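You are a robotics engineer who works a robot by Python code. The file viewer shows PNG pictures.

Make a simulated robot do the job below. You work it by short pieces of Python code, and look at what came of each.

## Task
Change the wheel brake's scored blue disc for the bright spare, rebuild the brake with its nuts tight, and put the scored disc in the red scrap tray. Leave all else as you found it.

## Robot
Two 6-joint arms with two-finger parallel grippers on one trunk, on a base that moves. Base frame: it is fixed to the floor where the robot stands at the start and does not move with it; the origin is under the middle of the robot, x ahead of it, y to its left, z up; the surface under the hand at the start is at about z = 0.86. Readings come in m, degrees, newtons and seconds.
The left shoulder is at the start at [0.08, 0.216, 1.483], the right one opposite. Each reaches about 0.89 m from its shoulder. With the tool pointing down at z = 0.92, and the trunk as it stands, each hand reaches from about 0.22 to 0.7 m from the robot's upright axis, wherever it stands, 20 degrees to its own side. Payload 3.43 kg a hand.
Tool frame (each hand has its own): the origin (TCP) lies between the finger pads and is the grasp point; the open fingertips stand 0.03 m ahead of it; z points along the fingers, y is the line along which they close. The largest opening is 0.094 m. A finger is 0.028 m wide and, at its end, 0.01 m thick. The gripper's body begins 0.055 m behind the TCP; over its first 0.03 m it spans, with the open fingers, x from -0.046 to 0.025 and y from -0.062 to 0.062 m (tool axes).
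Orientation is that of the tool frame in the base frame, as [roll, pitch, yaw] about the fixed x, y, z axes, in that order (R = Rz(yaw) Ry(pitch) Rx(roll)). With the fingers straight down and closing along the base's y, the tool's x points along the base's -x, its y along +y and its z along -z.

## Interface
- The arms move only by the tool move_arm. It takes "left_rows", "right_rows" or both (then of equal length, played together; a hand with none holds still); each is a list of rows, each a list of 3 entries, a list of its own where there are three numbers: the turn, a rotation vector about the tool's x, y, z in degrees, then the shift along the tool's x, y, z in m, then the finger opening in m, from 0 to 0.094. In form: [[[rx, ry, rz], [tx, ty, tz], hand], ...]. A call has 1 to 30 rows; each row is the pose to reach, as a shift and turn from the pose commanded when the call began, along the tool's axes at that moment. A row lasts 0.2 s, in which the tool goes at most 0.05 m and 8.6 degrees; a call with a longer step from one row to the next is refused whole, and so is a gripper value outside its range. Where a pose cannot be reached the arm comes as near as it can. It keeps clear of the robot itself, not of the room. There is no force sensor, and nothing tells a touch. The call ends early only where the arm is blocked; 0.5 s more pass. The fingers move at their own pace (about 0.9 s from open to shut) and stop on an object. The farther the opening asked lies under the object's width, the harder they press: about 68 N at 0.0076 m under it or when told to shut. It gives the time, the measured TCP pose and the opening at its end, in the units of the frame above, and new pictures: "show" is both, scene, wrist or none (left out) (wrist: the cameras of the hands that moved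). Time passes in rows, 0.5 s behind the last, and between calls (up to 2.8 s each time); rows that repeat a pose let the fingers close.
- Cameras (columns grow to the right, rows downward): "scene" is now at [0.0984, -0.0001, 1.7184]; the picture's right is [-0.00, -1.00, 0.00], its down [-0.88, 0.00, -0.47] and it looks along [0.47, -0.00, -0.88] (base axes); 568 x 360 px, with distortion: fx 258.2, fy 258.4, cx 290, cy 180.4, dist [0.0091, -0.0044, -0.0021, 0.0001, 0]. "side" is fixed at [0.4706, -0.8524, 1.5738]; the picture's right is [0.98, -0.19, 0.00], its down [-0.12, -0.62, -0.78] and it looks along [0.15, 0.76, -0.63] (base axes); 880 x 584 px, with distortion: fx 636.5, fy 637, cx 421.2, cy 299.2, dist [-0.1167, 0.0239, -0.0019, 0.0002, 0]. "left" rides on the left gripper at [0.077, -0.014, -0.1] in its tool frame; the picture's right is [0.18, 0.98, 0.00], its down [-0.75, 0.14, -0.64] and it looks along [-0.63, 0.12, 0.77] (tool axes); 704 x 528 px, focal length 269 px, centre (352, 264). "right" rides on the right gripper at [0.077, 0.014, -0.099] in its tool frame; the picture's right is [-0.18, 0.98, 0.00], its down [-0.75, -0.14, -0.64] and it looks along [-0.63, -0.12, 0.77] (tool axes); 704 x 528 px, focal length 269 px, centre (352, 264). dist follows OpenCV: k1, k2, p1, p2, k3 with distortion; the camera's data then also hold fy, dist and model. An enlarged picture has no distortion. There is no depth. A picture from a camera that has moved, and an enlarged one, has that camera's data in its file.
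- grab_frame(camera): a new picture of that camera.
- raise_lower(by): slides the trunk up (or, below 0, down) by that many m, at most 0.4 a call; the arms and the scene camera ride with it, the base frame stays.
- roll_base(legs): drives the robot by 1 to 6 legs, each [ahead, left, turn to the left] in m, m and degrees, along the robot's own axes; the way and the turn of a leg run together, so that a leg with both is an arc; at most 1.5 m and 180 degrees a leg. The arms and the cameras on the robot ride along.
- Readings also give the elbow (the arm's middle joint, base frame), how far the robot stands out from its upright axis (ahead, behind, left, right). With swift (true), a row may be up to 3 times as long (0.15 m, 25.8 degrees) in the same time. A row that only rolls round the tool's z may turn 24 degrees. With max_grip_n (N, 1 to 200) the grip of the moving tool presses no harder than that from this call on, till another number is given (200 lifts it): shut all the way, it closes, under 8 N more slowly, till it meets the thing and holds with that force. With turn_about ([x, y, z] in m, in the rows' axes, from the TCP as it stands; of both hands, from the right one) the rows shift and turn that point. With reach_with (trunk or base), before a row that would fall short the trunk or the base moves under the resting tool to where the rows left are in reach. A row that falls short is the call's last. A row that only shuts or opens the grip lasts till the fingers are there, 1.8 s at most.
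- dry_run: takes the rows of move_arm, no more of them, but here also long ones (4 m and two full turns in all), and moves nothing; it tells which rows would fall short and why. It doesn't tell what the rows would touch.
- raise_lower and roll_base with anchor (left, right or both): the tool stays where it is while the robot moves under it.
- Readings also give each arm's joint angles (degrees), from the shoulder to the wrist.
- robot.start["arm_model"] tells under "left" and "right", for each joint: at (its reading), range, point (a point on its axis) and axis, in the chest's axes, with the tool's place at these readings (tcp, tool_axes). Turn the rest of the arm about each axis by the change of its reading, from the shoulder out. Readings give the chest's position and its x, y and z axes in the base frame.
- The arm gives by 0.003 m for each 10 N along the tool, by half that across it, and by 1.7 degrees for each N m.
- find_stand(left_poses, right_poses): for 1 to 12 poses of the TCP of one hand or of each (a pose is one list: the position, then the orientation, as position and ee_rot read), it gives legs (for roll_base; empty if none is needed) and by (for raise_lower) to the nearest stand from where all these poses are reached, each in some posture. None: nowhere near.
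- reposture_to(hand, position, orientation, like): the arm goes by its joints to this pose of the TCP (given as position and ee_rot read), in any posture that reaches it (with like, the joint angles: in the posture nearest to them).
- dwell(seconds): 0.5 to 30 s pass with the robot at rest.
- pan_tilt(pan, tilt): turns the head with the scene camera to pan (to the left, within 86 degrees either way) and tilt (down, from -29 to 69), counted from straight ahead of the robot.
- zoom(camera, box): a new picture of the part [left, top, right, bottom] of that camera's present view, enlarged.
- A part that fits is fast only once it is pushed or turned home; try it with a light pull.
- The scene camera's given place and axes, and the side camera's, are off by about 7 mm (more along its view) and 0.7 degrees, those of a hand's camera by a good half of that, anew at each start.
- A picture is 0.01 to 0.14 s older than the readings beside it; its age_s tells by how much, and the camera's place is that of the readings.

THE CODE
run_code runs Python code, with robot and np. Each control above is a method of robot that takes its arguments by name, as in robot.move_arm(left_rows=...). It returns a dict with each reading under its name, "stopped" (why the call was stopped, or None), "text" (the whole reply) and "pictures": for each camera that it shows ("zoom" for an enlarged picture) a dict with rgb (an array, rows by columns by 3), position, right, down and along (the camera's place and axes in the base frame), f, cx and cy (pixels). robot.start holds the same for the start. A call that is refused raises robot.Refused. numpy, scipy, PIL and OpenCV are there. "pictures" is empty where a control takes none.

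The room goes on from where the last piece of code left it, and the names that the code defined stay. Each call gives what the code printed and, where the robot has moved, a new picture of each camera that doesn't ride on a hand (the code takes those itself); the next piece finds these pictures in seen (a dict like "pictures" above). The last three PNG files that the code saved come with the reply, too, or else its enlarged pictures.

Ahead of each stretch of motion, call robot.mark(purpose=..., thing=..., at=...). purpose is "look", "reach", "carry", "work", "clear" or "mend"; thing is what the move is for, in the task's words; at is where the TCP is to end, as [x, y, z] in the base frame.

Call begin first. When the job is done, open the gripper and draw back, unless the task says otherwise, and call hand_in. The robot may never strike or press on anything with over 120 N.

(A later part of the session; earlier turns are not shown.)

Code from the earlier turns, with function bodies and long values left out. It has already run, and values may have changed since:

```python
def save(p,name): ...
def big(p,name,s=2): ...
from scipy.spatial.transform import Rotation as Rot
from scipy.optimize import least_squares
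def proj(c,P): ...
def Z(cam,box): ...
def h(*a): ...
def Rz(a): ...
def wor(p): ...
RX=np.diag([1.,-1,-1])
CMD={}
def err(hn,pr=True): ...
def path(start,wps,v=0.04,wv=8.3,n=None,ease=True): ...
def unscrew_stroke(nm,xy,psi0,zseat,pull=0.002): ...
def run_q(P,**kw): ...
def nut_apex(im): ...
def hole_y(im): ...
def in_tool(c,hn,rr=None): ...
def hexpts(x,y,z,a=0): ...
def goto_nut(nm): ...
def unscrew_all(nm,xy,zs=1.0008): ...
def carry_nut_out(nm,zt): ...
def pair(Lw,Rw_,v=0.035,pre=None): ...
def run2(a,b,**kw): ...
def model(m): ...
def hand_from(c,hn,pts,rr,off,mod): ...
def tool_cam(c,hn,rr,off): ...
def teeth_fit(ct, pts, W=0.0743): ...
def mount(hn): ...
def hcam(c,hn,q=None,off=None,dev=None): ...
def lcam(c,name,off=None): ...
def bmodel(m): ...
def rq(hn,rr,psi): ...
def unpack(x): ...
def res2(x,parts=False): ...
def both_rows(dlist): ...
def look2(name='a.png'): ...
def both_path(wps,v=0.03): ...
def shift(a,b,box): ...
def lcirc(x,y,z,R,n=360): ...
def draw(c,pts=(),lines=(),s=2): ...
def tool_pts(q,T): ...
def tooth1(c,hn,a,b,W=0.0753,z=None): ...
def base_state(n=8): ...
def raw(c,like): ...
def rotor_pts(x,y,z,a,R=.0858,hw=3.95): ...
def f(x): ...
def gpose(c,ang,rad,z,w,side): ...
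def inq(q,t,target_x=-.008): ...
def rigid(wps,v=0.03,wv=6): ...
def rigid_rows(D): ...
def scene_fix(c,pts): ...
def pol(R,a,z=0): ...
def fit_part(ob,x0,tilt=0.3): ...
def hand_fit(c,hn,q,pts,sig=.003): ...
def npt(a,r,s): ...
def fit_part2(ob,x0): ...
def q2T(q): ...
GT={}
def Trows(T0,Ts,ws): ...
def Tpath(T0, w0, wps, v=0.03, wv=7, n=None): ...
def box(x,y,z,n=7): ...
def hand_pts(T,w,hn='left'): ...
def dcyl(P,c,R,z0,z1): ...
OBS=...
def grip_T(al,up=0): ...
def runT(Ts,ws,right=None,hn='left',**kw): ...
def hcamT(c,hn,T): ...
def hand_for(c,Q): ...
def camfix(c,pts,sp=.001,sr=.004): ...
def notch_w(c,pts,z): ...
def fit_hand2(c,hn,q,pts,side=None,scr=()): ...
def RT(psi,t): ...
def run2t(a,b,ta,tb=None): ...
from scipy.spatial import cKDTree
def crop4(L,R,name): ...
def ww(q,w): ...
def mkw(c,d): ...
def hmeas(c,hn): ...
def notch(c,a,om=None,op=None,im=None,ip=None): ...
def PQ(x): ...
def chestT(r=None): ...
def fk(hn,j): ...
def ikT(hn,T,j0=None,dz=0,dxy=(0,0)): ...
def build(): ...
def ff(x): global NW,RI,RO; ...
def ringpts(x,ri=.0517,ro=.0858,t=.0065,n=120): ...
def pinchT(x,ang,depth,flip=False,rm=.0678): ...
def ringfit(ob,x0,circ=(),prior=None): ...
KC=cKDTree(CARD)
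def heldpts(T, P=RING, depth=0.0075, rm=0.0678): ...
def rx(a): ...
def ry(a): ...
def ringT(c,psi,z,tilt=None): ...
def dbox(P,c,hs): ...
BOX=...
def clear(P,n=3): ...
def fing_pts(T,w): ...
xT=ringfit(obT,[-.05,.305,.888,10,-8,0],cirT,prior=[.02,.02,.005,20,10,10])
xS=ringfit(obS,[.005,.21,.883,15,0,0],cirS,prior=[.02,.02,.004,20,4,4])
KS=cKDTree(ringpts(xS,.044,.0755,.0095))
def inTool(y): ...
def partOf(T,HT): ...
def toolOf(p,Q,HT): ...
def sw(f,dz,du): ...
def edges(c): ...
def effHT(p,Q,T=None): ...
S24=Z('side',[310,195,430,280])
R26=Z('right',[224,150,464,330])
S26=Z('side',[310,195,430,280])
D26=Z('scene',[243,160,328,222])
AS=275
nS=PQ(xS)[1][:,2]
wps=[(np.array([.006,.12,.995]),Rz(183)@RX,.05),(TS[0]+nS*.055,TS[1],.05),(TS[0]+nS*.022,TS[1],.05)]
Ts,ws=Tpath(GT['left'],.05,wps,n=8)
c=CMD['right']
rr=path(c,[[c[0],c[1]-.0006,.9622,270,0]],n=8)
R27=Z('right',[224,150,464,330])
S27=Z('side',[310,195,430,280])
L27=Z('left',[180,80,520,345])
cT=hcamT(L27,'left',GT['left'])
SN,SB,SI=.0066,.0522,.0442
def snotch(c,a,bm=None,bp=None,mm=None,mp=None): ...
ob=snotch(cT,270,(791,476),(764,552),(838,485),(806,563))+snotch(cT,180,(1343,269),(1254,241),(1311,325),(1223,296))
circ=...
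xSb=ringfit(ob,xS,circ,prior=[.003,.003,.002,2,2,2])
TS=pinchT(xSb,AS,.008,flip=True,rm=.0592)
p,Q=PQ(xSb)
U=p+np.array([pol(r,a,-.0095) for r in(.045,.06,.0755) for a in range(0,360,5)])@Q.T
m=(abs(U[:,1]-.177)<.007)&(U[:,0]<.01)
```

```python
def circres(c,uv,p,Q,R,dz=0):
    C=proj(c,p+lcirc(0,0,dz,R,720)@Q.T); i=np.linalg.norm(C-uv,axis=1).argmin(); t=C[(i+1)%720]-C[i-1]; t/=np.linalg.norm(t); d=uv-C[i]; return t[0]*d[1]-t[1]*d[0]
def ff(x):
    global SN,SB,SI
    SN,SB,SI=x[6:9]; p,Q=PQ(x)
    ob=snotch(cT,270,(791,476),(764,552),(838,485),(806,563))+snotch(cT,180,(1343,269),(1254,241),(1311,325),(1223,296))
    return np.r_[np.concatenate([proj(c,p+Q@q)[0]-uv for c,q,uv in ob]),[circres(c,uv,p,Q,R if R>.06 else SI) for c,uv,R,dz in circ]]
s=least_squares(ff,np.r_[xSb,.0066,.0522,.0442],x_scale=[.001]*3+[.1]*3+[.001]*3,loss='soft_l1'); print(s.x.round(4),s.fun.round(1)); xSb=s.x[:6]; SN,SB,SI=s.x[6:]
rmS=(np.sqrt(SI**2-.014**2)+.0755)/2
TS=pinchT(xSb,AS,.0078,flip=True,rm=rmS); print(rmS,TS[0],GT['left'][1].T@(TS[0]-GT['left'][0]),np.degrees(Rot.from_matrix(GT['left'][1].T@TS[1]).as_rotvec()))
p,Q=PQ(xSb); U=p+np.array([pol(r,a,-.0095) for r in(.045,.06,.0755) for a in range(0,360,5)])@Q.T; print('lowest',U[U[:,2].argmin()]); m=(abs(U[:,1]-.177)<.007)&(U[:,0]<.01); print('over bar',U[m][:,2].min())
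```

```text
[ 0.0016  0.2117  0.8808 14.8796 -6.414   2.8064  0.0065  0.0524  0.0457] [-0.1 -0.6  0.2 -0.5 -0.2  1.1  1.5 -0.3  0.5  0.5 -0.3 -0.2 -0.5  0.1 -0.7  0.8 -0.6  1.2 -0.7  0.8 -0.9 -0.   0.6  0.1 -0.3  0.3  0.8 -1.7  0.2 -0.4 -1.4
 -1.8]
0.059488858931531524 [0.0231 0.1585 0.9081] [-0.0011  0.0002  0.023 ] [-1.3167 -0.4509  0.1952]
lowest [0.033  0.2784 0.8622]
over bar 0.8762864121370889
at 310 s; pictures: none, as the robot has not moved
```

```python
OBS['R2']=((0,0),.0858,.935,.9416); OBS['table']=((0,0),2,0,.861)
NUTS={'nFL':(.10,.21),'nFR':(.10,.16),'nNL':(.05,.21),'nNR':(.05,.16)}
for k,v in NUTS.items(): OBS[k]=(v,.0085,.86,.8685)
BOX['barR']=((-.06,.177,.868),(.07,.006,.0075)); BOX['barL']=((-.06,.297,.868),(.07,.006,.0075))
SD=np.array([pol(r,a,-z) for a in np.linspace(0,360,240,endpoint=False) for r in np.linspace(.0457,.0755,8) for z in(0,.0095)])
pT,QT=PQ(xT); pT=pT-[0,0,.0025]
def dTP(P): L=(P-pT)@QT; return round(dcyl(L,(0,0),.0755,-.0107,0)*1000,1)
pS,QS=PQ(xSb); HS=effHT(pS,QS,TS)
print('now',dTP(pS+SD@QS.T),clear(pS+SD@QS.T,4))
def yawQ(Q,a): return Rz(a)@Q
keys=[(pS+[0,-.001,.003],QS),(pS+[.010,-.014,.0065],ry(-1)@QS),(pS+[.024,-.029,.013],ry(-2)@QS),(pS+[.032,-.036,.035],rx(3)@ry(-2.5)@QS),(np.array([.03,.165,.975]),Rz(5)),(np.array([.02,.11,1.005]),Rz(-25)),(np.array([.004,.02,1.003]),Rz(-73)),(np.array([.0003,.0003,.992]),Rz(-82)),(np.array([.0003,.0003,.974]),Rz(-82))]
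Ts,ws=Tpath(TS,0,[toolOf(p,Q,HS)+(0,) for p,Q in keys],v=.02,wv=8)
KRh=cKDTree(hand_pts(q2T([0,-.115,.995,270]),.06,'right'))
for T in Ts:
    p,Q=partOf(T,HS); P=p+SD@Q.T; H=hand_pts(T,.032); print(T[0].round(3),ikT('left',T)[[5,6]],'TP',dTP(P),clear(P,2),clear(H,1),round(KRh.query(np.vstack([P,H]))[0].min()*1000),round(KC.query(np.vstack([P,H]))[0].min()*1000))
```

```text
now 4.3 [('nNL', -0.4), ('barR', 0.8), ('table', 1.2), ('barL', 4.3)]
[0.026 0.152 0.913] [-91.   23.4] TP 0.9 [('nNL', 4.1), ('barR', 4.9)] [('barR', 6.1)] 168 71
[0.038 0.138 0.917] [-89.8  25.1] TP 0.7 [('barR', 6.3), ('nNL', 7.4)] [('nNR', 15.6)] 154 60
[0.049 0.126 0.927] [-90.   26.7] TP -0.6 [('barR', 14.1), ('nFL', 16.5)] [('spare', 15.8)] 140 53
[0.054 0.12  0.944] [-92.9  28.7] TP 11.6 [('spare', 16.2), ('R2', 20.7)] [('R2', 13.5)] 128 59
[0.051 0.116 0.963] [-96.4  28.2] TP 31.8 [('R2', 13.6), ('spare', 14.0)] [('R2', 11.8)] 121 69
[0.047 0.112 0.981] [-100.1   25.9] TP 51.8 [('R2', 13.5), ('S1', 25.7)] [('R2', 11.5)] 116 80
[0.04  0.106 0.998] [-103.4   22.1] TP 70.1 [('R2', 25.1), ('S1', 35.0)] [('R2', 26.0)] 110 90
[0.031 0.094 1.01 ] [-105.9   17.2] TP 83.6 [('riby', 34.0), ('R2', 36.2)] [('riby', 28.1)] 100 98
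[0.02  0.081 1.018] [-107.8   11.8] TP 95.3 [('riby', 30.6), ('hub', 35.4)] [('stud0', 28.6)] 85 105
[0.01  0.067 1.025] [-109.2    6.2] TP 105.9 [('stud0', 25.5), ('riby', 32.8)] [('stud0', 17.7)] 66 110
[0.    0.055 1.027] [-110.     0.5] TP 114.4 [('stud0', 15.9), ('stud2', 22.8)] [('stud2', 17.0)] 50 113
[-0.009  0.044  1.027] [-110.3   -5.4] TP 121.2 [('stud0', 13.3), ('stud2', 14.4)] [('stud2', 15.0)] 37 115
[-0.018  0.035  1.027] [-110.5  -11.5] TP 128.8 [('stud0', 13.2), ('stud2', 13.2)] [('stud2', 14.9)] 27 116
[-0.026  0.026  1.027] [-110.7  -17.6] TP 137.2 [('stud0', 12.9), ('stud2', 13.0)] [('stud2', 18.9)] 19 118
[-0.035  0.018  1.027] [-110.9  -23.7] TP 146.6 [('stud1', 12.6), ('stud2', 12.6)] [('stud2', 14.3)] 12 121
[-0.042  0.009  1.026] [-110.9  -29.9] TP 156.9 [('stud1', 12.2), ('stud3', 12.2)] [('stud2', 13.9)] 11 123
[-0.049  0.     1.025] [-110.9  -36. ] TP 168.5 [('stud1', 11.5), ('stud3', 11.5)] [('stud2', 13.6)] 13 125
[-0.055 -0.009  1.022] [-110.3  -42.2] TP 179.8 [('stud3', 8.2), ('stud1', 9.0)] [('stud3', 10.7)] 10 126
[-0.058 -0.013  1.006] [-107.5  -45.2] TP 179.2 [('stud3', 9.3), ('stud1', 9.7)] [('stud3', 2.8)] 9 120
[-0.058 -0.013  0.996] [-105.9  -45.2] TP 175.3 [('pin', 3.9), ('ribx', 4.5)] [('stud3', 2.8)] 9 115
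at 310 s; pictures: none, as the robot has not moved
```

```python
robot.mark(purpose='mend',thing='fallen stator: take it by its rim',at=wor(TS[0]).ravel().tolist())
Ts,ws=Tpath(GT['left'],.05,[(TS[0],TS[1],.044)],n=5)
c=CMD['right'].copy()
rr=[ww(c,.080),ww(c,.080),ww(c,.080),np.array([0,-.092,.9625,270,.080]),np.array([0,-.102,.966,270,.080]),np.array([0,-.116,.982,270,.07]),np.array([0,-.125,.992,270,.06])]
runT(Ts+[TS,TS],ws+[.036,0.],right=rr); err('right')
L28=Z('left',[180,80,520,345]); big(L28,'a.png')
S28=Z('side',[310,195,430,280]); save(S28,'c.png')
```

```text
left err [ 1.  -0.3 -1.3] [0.15 0.14 0.21] w 0.0317 [-2.6, 14.0, 0.0, 73.9, 6.5, -90.5, 22.8] 313.2 [-0.833, 0.007]
right cmd [  0.     -0.125   0.992 270.      0.06 ] err mm [-0.6 -2.   1.9] rot [ 0.    0.2  -0.31] w 0.0603 j7 -75.7 t 313.2
at 313 s; pictures: scene, side, a.png, c.png
```

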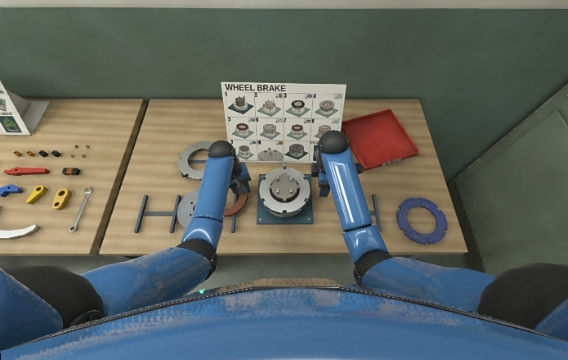

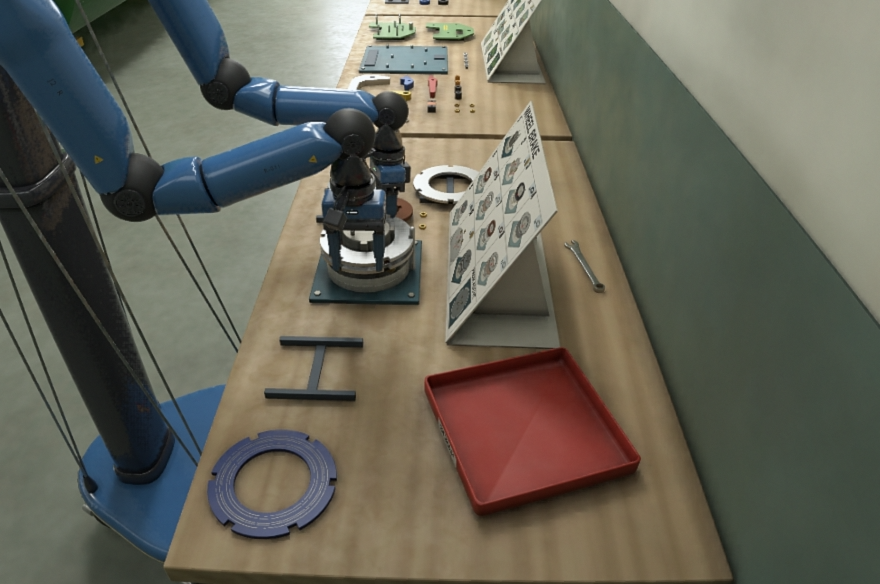

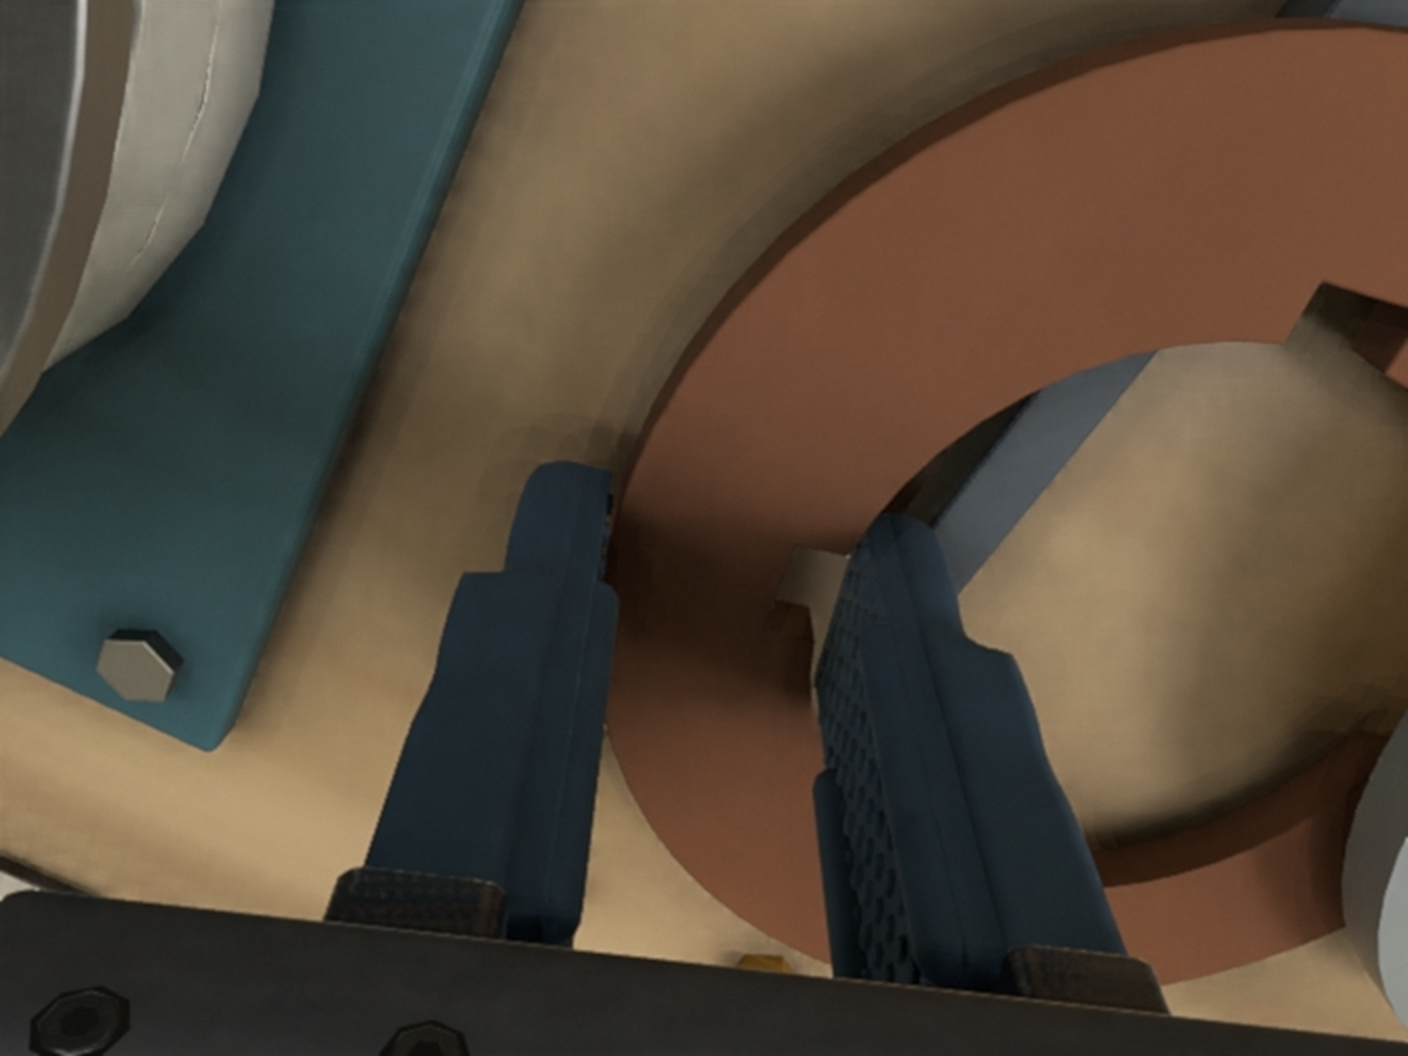

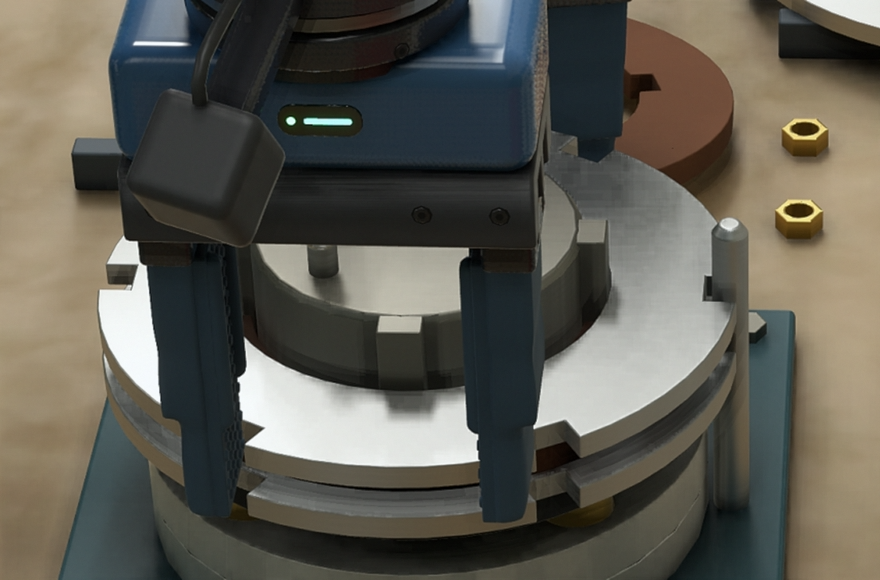

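```python
keys=[(pS+[0,-.0005,.0035],QS),(pS+[.010,-.014,.006],ry(-1)@QS),(pS+[.025,-.030,.010],ry(-2)@QS),(pS+[.033,-.037,.02],rx(1)@ry(-2.5)@QS),(pS+[.033,-.038,.045],rx(4)@ry(-2.5)@QS),(np.array([.03,.165,.975]),Rz(3)),(np.array([.02,.11,1.005]),Rz(-32)),(np.array([.004,.02,1.003]),Rz(-86)),(np.array([.0003,.0003,.993]),Rz(-96)),(np.array([.0003,.0003,.976]),Rz(-96))]
T0=toolOf(*keys[0],HS)
Ts,ws=Tpath(T0,0,[toolOf(p,Q,HS)+(0,) for p,Q in keys[1:4]],v=.013,wv=8)
Ts2,ws2=Tpath(Ts[-1],0,[toolOf(p,Q,HS)+(0,) for p,Q in keys[4:]],v=.024,wv=8)
KRh=cKDTree(hand_pts(q2T(CMD['right']),.06,'right'))
mn=[]
for T in [T0]+Ts+Ts2:
    p,Q=partOf(T,HS); P=p+SD@Q.T; H=hand_pts(T,.032); print(T[0].round(3),'TP',dTP(P),clear(P,1),clear(H,1),round(KRh.query(np.vstack([P,H]))[0].min()*1000))
robot.mark(purpose='mend',thing='fallen stator: out from under the top plate and onto the hub',at=wor(Ts2[-1][0]).ravel().tolist())
runT([T0]+Ts,[0]+ws)
L29=Z('left',[180,80,520,345]); s=shift(L28,L29,[370,260,430,320]); s2=shift(L28,L29,[620,125,700,180]); print(s,s2)
save(L29,'b.png'); D29=Z('scene',[165,135,335,245]); big(D29,'a.png')
```

```text
[0.023 0.158 0.912] TP 0.9 [('nNL', 3.0)] [('barR', 4.4)] 184
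[0.026 0.154 0.912] TP 1.3 [('nNL', 3.6)] [('barR', 5.4)] 179
[0.032 0.145 0.914] TP 1.7 [('barR', 4.7)] [('barR', 11.4)] 171
[0.039 0.137 0.916] TP 2.0 [('barR', 5.0)] [('nNR', 14.4)] 163
[0.046 0.13  0.918] TP 1.6 [('barR', 5.9)] [('nNR', 16.7)] 155
[0.052 0.123 0.924] TP 3.0 [('barR', 11.0)] [('spare', 14.6)] 147
[0.055 0.121 0.928] TP 6.4 [('barR', 15.2)] [('spare', 13.9)] 144
[0.055 0.12  0.94 ] TP 8.7 [('spare', 16.1)] [('R2', 13.9)] 139
[0.053 0.117 0.962] TP 31.9 [('R2', 14.4)] [('R2', 13.6)] 131
[0.046 0.112 0.983] TP 54.8 [('R2', 15.0)] [('R2', 13.2)] 125
[0.036 0.104 1.   ] TP 72.7 [('R2', 27.2)] [('R2', 28.5)] 119
[0.025 0.093 1.011] TP 84.8 [('riby', 33.6)] [('riby', 26.6)] 109
[0.015 0.082 1.019] TP 95.4 [('riby', 30.9)] [('stud0', 27.9)] 92
[0.005 0.07  1.024] TP 104.8 [('stud0', 27.1)] [('stud0', 21.6)] 77
[-0.004  0.06   1.027] TP 112.6 [('stud0', 17.9)] [('stud2', 18.9)] 64
[-0.012  0.052  1.027] TP 118.6 [('stud0', 13.3)] [('stud2', 15.0)] 54
[-0.02   0.045  1.027] TP 125.0 [('stud0', 13.2)] [('stud2', 14.9)] 47
[-0.028  0.038  1.027] TP 132.0 [('stud0', 13.1)] [('stud2', 15.8)] 42
[-0.035  0.032  1.027] TP 139.7 [('stud0', 12.9)] [('stud2', 16.2)] 38
[-0.042  0.026  1.026] TP 148.2 [('stud1', 12.6)] [('stud2', 14.3)] 38
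[-0.048  0.02   1.026] TP 157.5 [('stud1', 12.1)] [('stud2', 13.8)] 42
[-0.053  0.013  1.025] TP 167.8 [('stud1', 11.6)] [('stud2', 13.4)] 43
[-0.057  0.006  1.023] TP 178.5 [('stud3', 9.4)] [('stud2', 12.4)] 39
[-0.059  0.001  1.01 ] TP 180.9 [('stud3', 9.3)] [('stud2', 8.9)] 33
[-0.059  0.001  0.998] TP 176.1 [('pin', 5.0)] [('hub', 8.2)] 33
left err [ 0.7  0.3 -2.3] [-0.45  0.03  0.16] w 0.0317 [-7.3, 18.2, 0.0, 71.6, 5.7, -89.4, 27.4] 315.3 [-0.833, 0.007]
[-0.56 -0.13  0.75] [-0.43 -0.15  0.76]
at 315 s; pictures: scene, side, b.png, a.png
```

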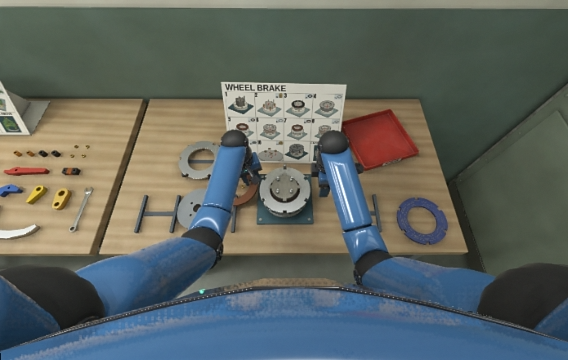

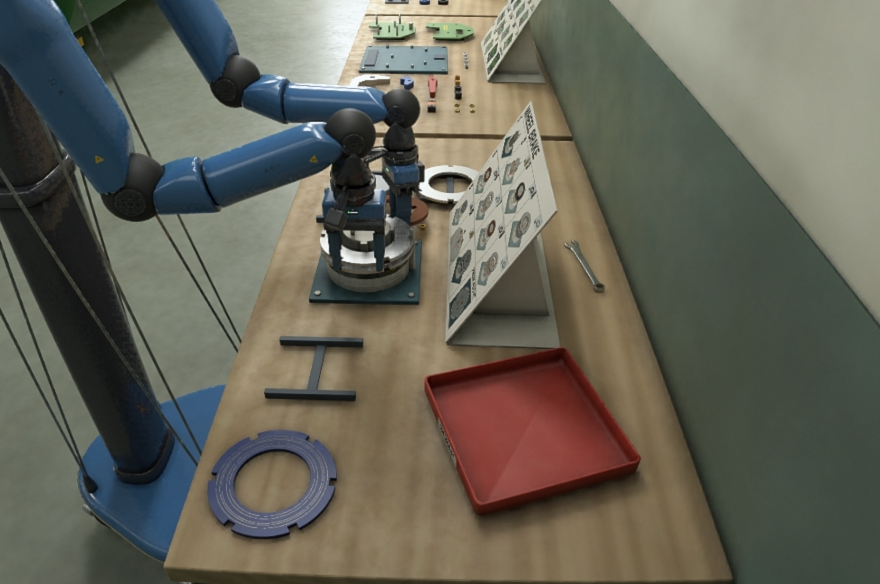

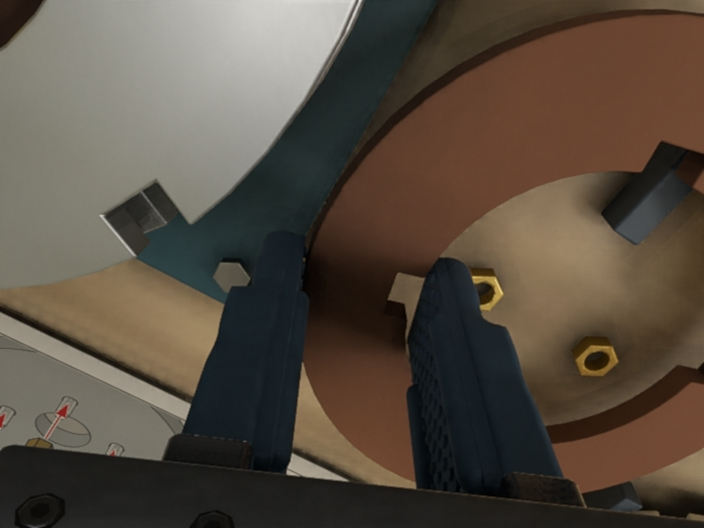

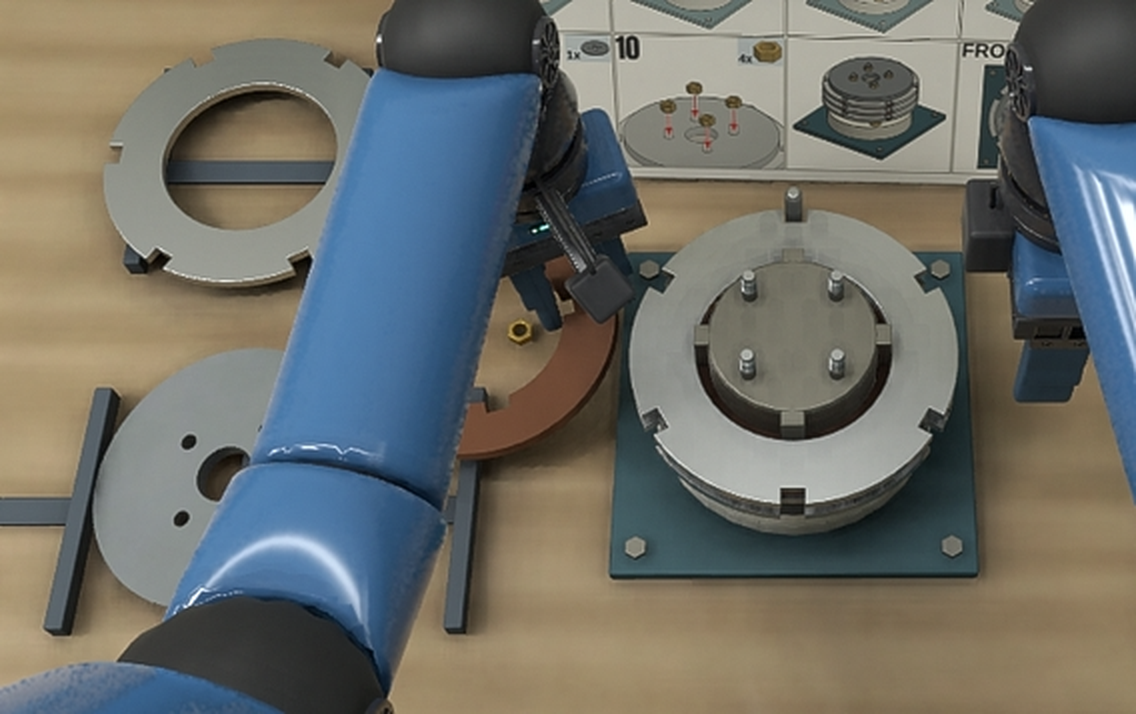

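```python
runT(Ts2,ws2)
L30=Z('left',[180,80,520,345]); print(shift(L29,L30,[370,260,430,320]),shift(L29,L30,[620,125,700,180]))
D30=Z('scene',[243,160,328,222]); big(D30,'a.png')
R30=Z('right',[200,170,500,345]); big(R30,'b.png')
S30=Z('side',[310,195,430,280]); big(S30,'c.png')
```

```text
left err [ 0.7  2.6 -1.6] [0.1  0.3  0.09] w 0.0317 [-29.9, 7.8, 0.0, 98.8, -0.1, -106.8, -60.8] 319.3 [-0.833, 0.007]
[40.   38.85  0.52] [ 0.18 -1.26  0.82]
at 319 s; pictures: scene, side, a.png, b.png, c.png
```

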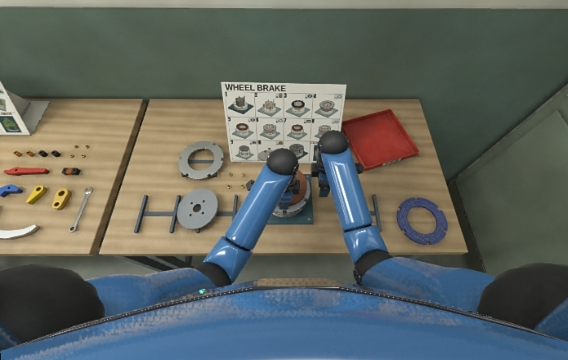

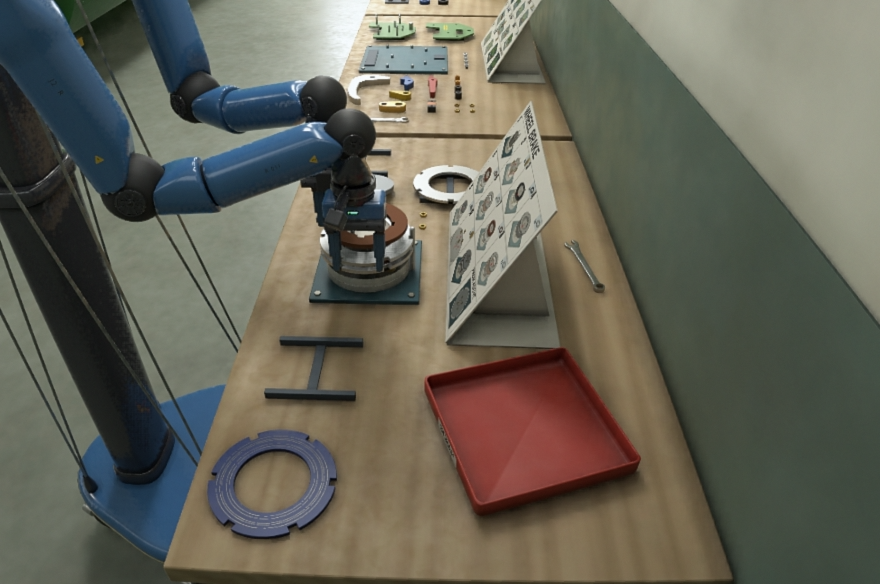

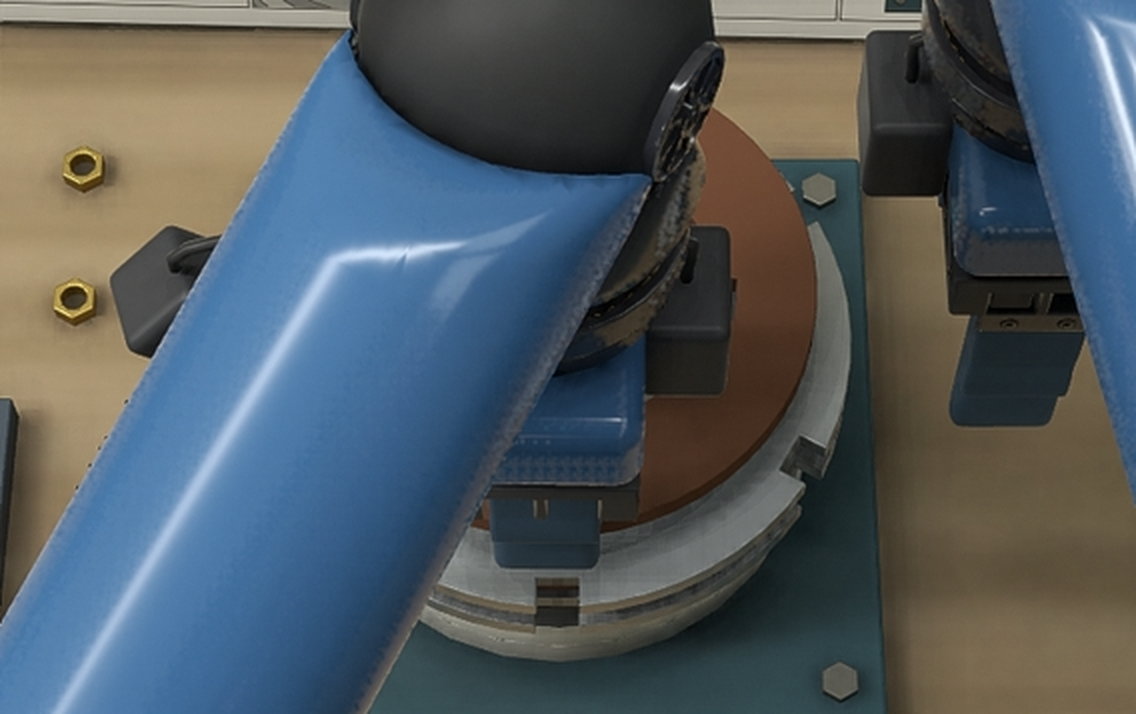

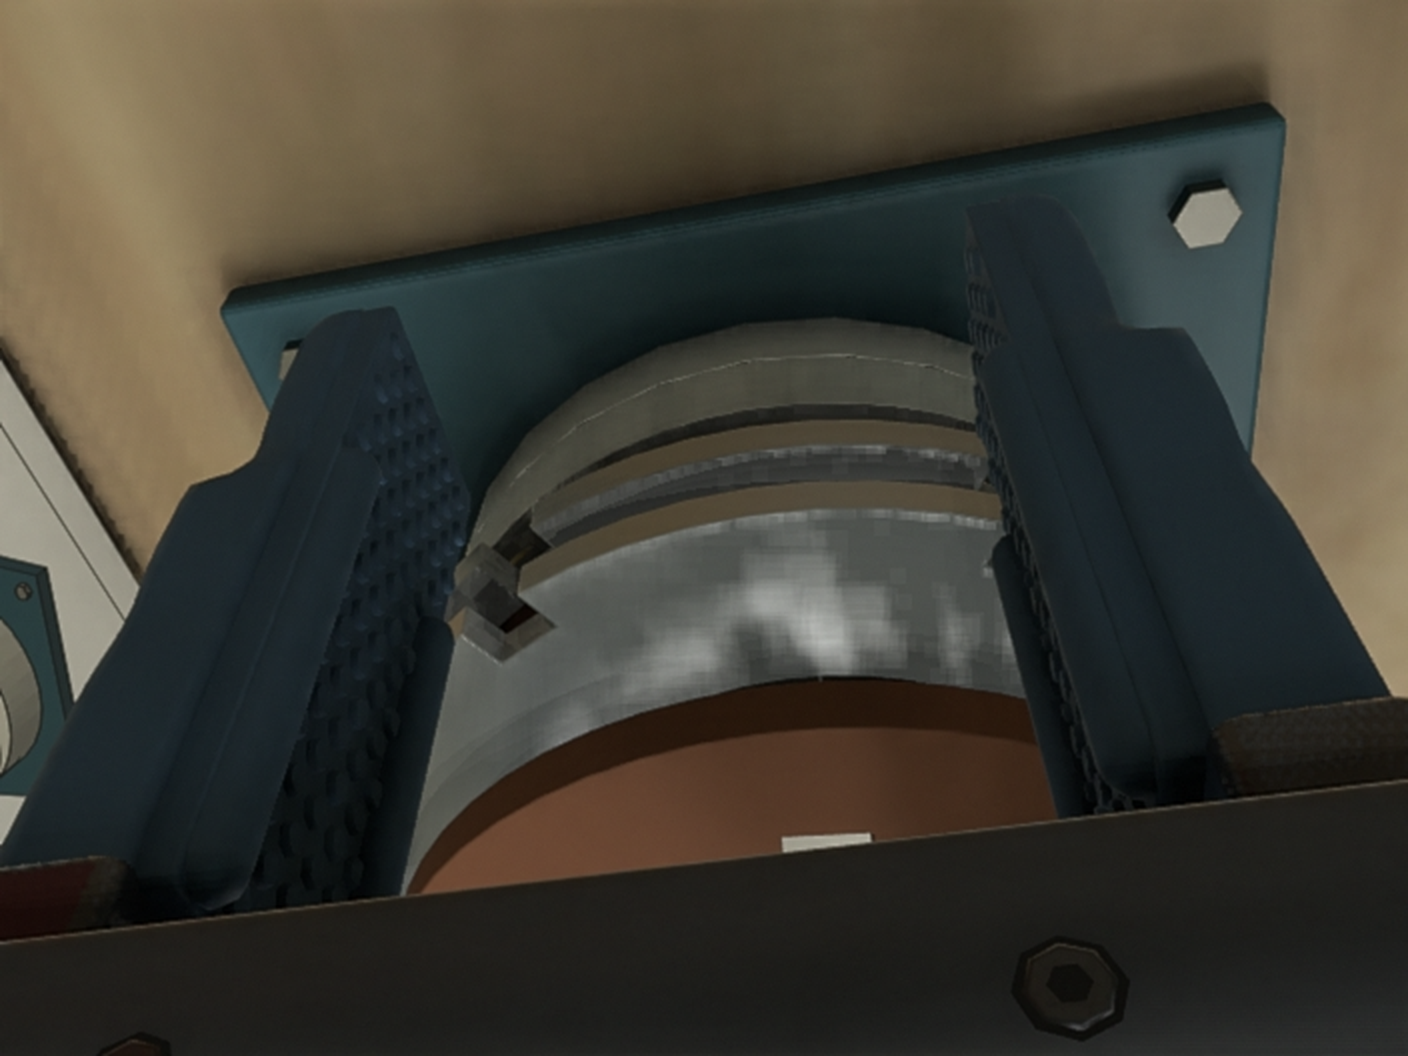

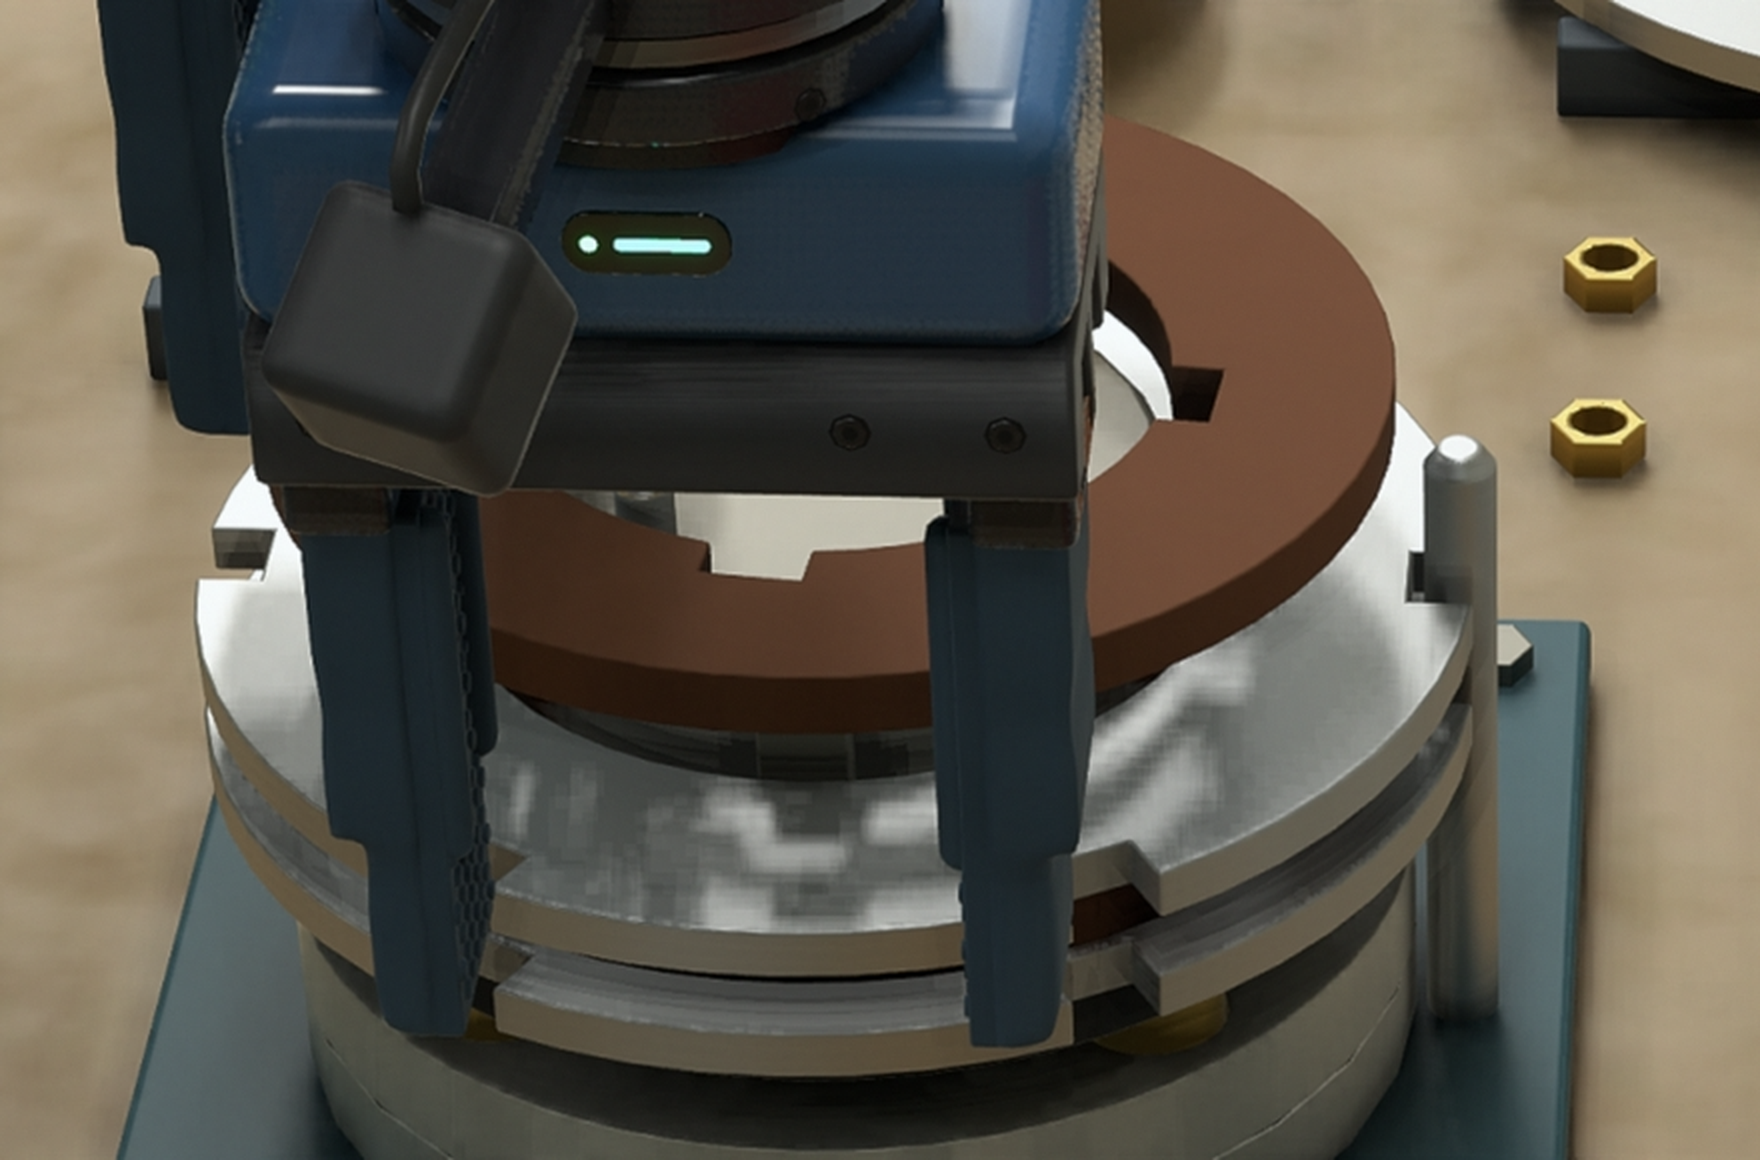

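```python
cD=scene_fix(D30,[('bFR',h(819,188)),('bNR',h(840,680))])
cS=camfix(lcam(S30,'side'),[('sNR',h(637,399)),('sFR',h(980,404))],sp=.0005,sr=.0005)
cR=camfix(hcam(R30,'right',CMD['right']),[('bNR',h(1207,218)),('t2RF',h(518,595)),('t1RF',h(531,529))])
ob=snotch(cS,270,(709,572),(803,581),(708,541),(813,551))+snotch(cS,0,(1210,423),(1224,369),(1156,419),(1169,365))+snotch(cR,270,(872,833),(782,836))
circ=[(cS,h(*u),.0755,0) for u in[(1394,370),(1300,215),(1150,132),(1330,525),(1200,600),(800,679),(550,641)]]+[(cD,h(*u),.0755,0) for u in[(812,290),(790,190),(730,122),(780,405),(680,500)]]+[(cR,h(*u),.0755,0) for u in[(860,727),(700,745),(550,800),(1020,741)]]
xs=ringfit(ob,[0,0,.975,-6,0,0],circ,prior=[.003,.003,.003,3,1,1])
```

```text
scene shift [-0.3 -0.2 -0. ] [ 0.4 -0.  -0.3  0.1 -0.2 -0.2 -0. ]
cam shift [ 0. -0. -0.] [-0.  0. -0.] [-0.3 -0.5  0.3  0.5]
cam shift [ 0.1 -1.   1.8] [-0.    0.1   0.03] [ 0.7 -0.2  0.4 -0.1 -1.2  0.4]
mm [  0.3   1.8 972.9] deg [-5.27 -0.44  1.19] res [-2.2 -0.8  0.3 -1.   3.7 -0.1  0.5 -0.9 -0.5 -0.  -0.2  1.7 -0.2 -0.3  0.8  1.4 -0.4 -1.1 -0.1 -0.6  0.4 -1.6  0.2  5.6  1.   1.4 -0.6 -0.6  1.7  0.8 -0.2
  1.9 -0.4 -1.4 -4.1  0.1  0.1  0.6 -0.7  0.2 -0.4  1.2]
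at 319 s; pictures: none, as the robot has not moved
```

```python
HS=effHT(*PQ(xs))
Ta=toolOf(np.array([.0003,.0003,.972]),Rz(-5.6),HS); Tb=toolOf(np.array([.0003,.0003,.9683]),Rz(-5.6),HS)
Ts,ws=Tpath(GT['left'],0,[Ta+(0,),Tb+(0,)],n=4)
robot.mark(purpose='mend',thing='fallen stator: onto the rib tops, for a two-handed hold',at=wor(Tb[0]).ravel().tolist())
runT(Ts+[Tb],ws+[.042])
p0,R0=GT['left']; print(p0,np.degrees(Rot.from_matrix(R0@(Rz(90)@RX).T).as_rotvec()))
OBS['S2']=((0,0),.0755,.96,.9695)
wps=[(p0+[0,0,.017],R0,.043),(np.array([-.05,.035,1.014]),Rz(90)@RX,.052),(np.array([-.018,.08,1.012]),Rz(90)@RX,.06),(np.array([.0003,.096,1.003]),Rz(90)@RX,.06),(np.array([.0003,.094,.9910]),Rz(90)@RX,.06)]
Ts,ws=Tpath(GT['left'],.042,wps,v=.022)
for T,w in zip(Ts,ws): print(T[0].round(3),round(w,3),clear(fing_pts(T,w),2))
```

```text
left err [-0.3  1.6  0.2] [-0.26  0.19  0.21] w 0.0418 [-30.5, 7.2, 0.0, 98.6, -0.7, -104.9, -60.8] 320.8 [-0.833, 0.007]
[-0.0597  0.      0.9924] [ 0.4468 -1.1913 -1.3275]
[-0.06   0.     1.003] 0.042 [('S2', 3.9), ('stud3', 5.9)]
[-0.056  0.014  1.013] 0.047 [('stud2', 1.0), ('S2', 13.5)]
[-0.05   0.034  1.014] 0.052 [('stud2', 1.8), ('S2', 14.5)]
[-0.04   0.053  1.014] 0.056 [('S2', 14.2), ('stud2', 15.3)]
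[-0.027  0.07   1.013] 0.059 [('S2', 13.4), ('riby', 23.2)]
[-0.013  0.085  1.011] 0.06 [('S2', 11.5), ('riby', 30.7)]
[0.    0.096 1.001] 0.06 [('S2', 11.8), ('R2', 29.9)]
[0.    0.094 0.991] 0.06 [('S2', 9.8), ('R2', 19.4)]
at 321 s; pictures: scene, side
```

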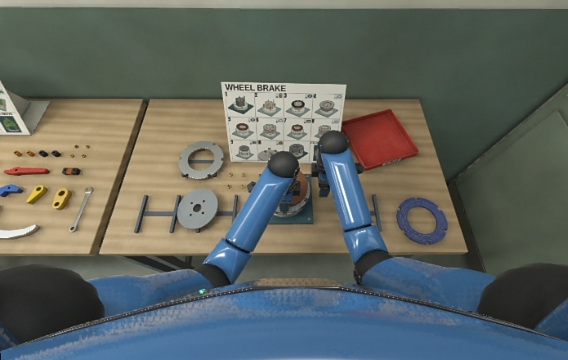

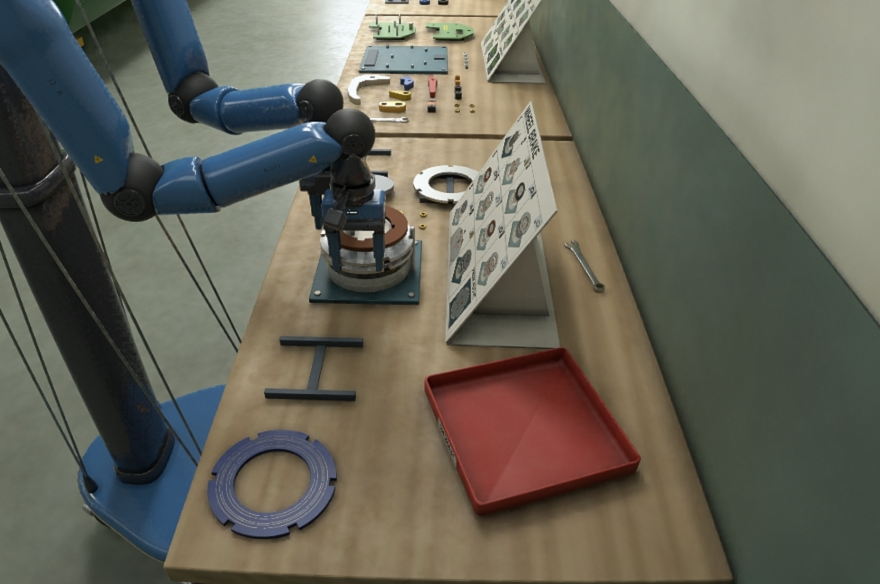

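```python
wps=[(p0+[0,0,.026],R0,.043),(np.array([-.052,.035,1.023]),Rz(90)@RX,.05),(np.array([-.018,.08,1.016]),Rz(90)@RX,.06),(np.array([.0003,.096,1.003]),Rz(90)@RX,.06),(np.array([.0003,.093,.9912]),Rz(90)@RX,.06)]
Ts,ws=Tpath(GT['left'],.042,wps,v=.022)
print(min(clear(fing_pts(T,w),1)[0][1] for T,w in zip(Ts,ws)))
rr=path(CMD['right'],[[.0003,-.0925,.9907,270,.06]],n=len(Ts))
runT(Ts,ws,right=rr); CMD['left']=np.array([.0003,.093,.9912,90,.06]); err('right')
D31=Z('scene',[243,160,328,222]); big(D31,'a.png')
S31=Z('side',[310,195,430,280]); save(S31,'c.png'); L31,R31=look2('b.png')
```

```text
3.3
left err [-0.1  1.4 -0.1] [-0.    0.3   0.29] w 0.0596 [-14.8, 10.8, 0.0, 93.7, 0.1, -104.6, -74.7] 322.9 [-0.833, 0.007]
right cmd [  0.0003  -0.0925   0.9907 270.       0.06  ] err mm [-0.6 -0.8 -0.5] rot [-0.1   0.2  -0.31] w 0.0603 j7 -71.5 t 322.9
at 323 s; pictures: scene, side, a.png, c.png, b.png
```

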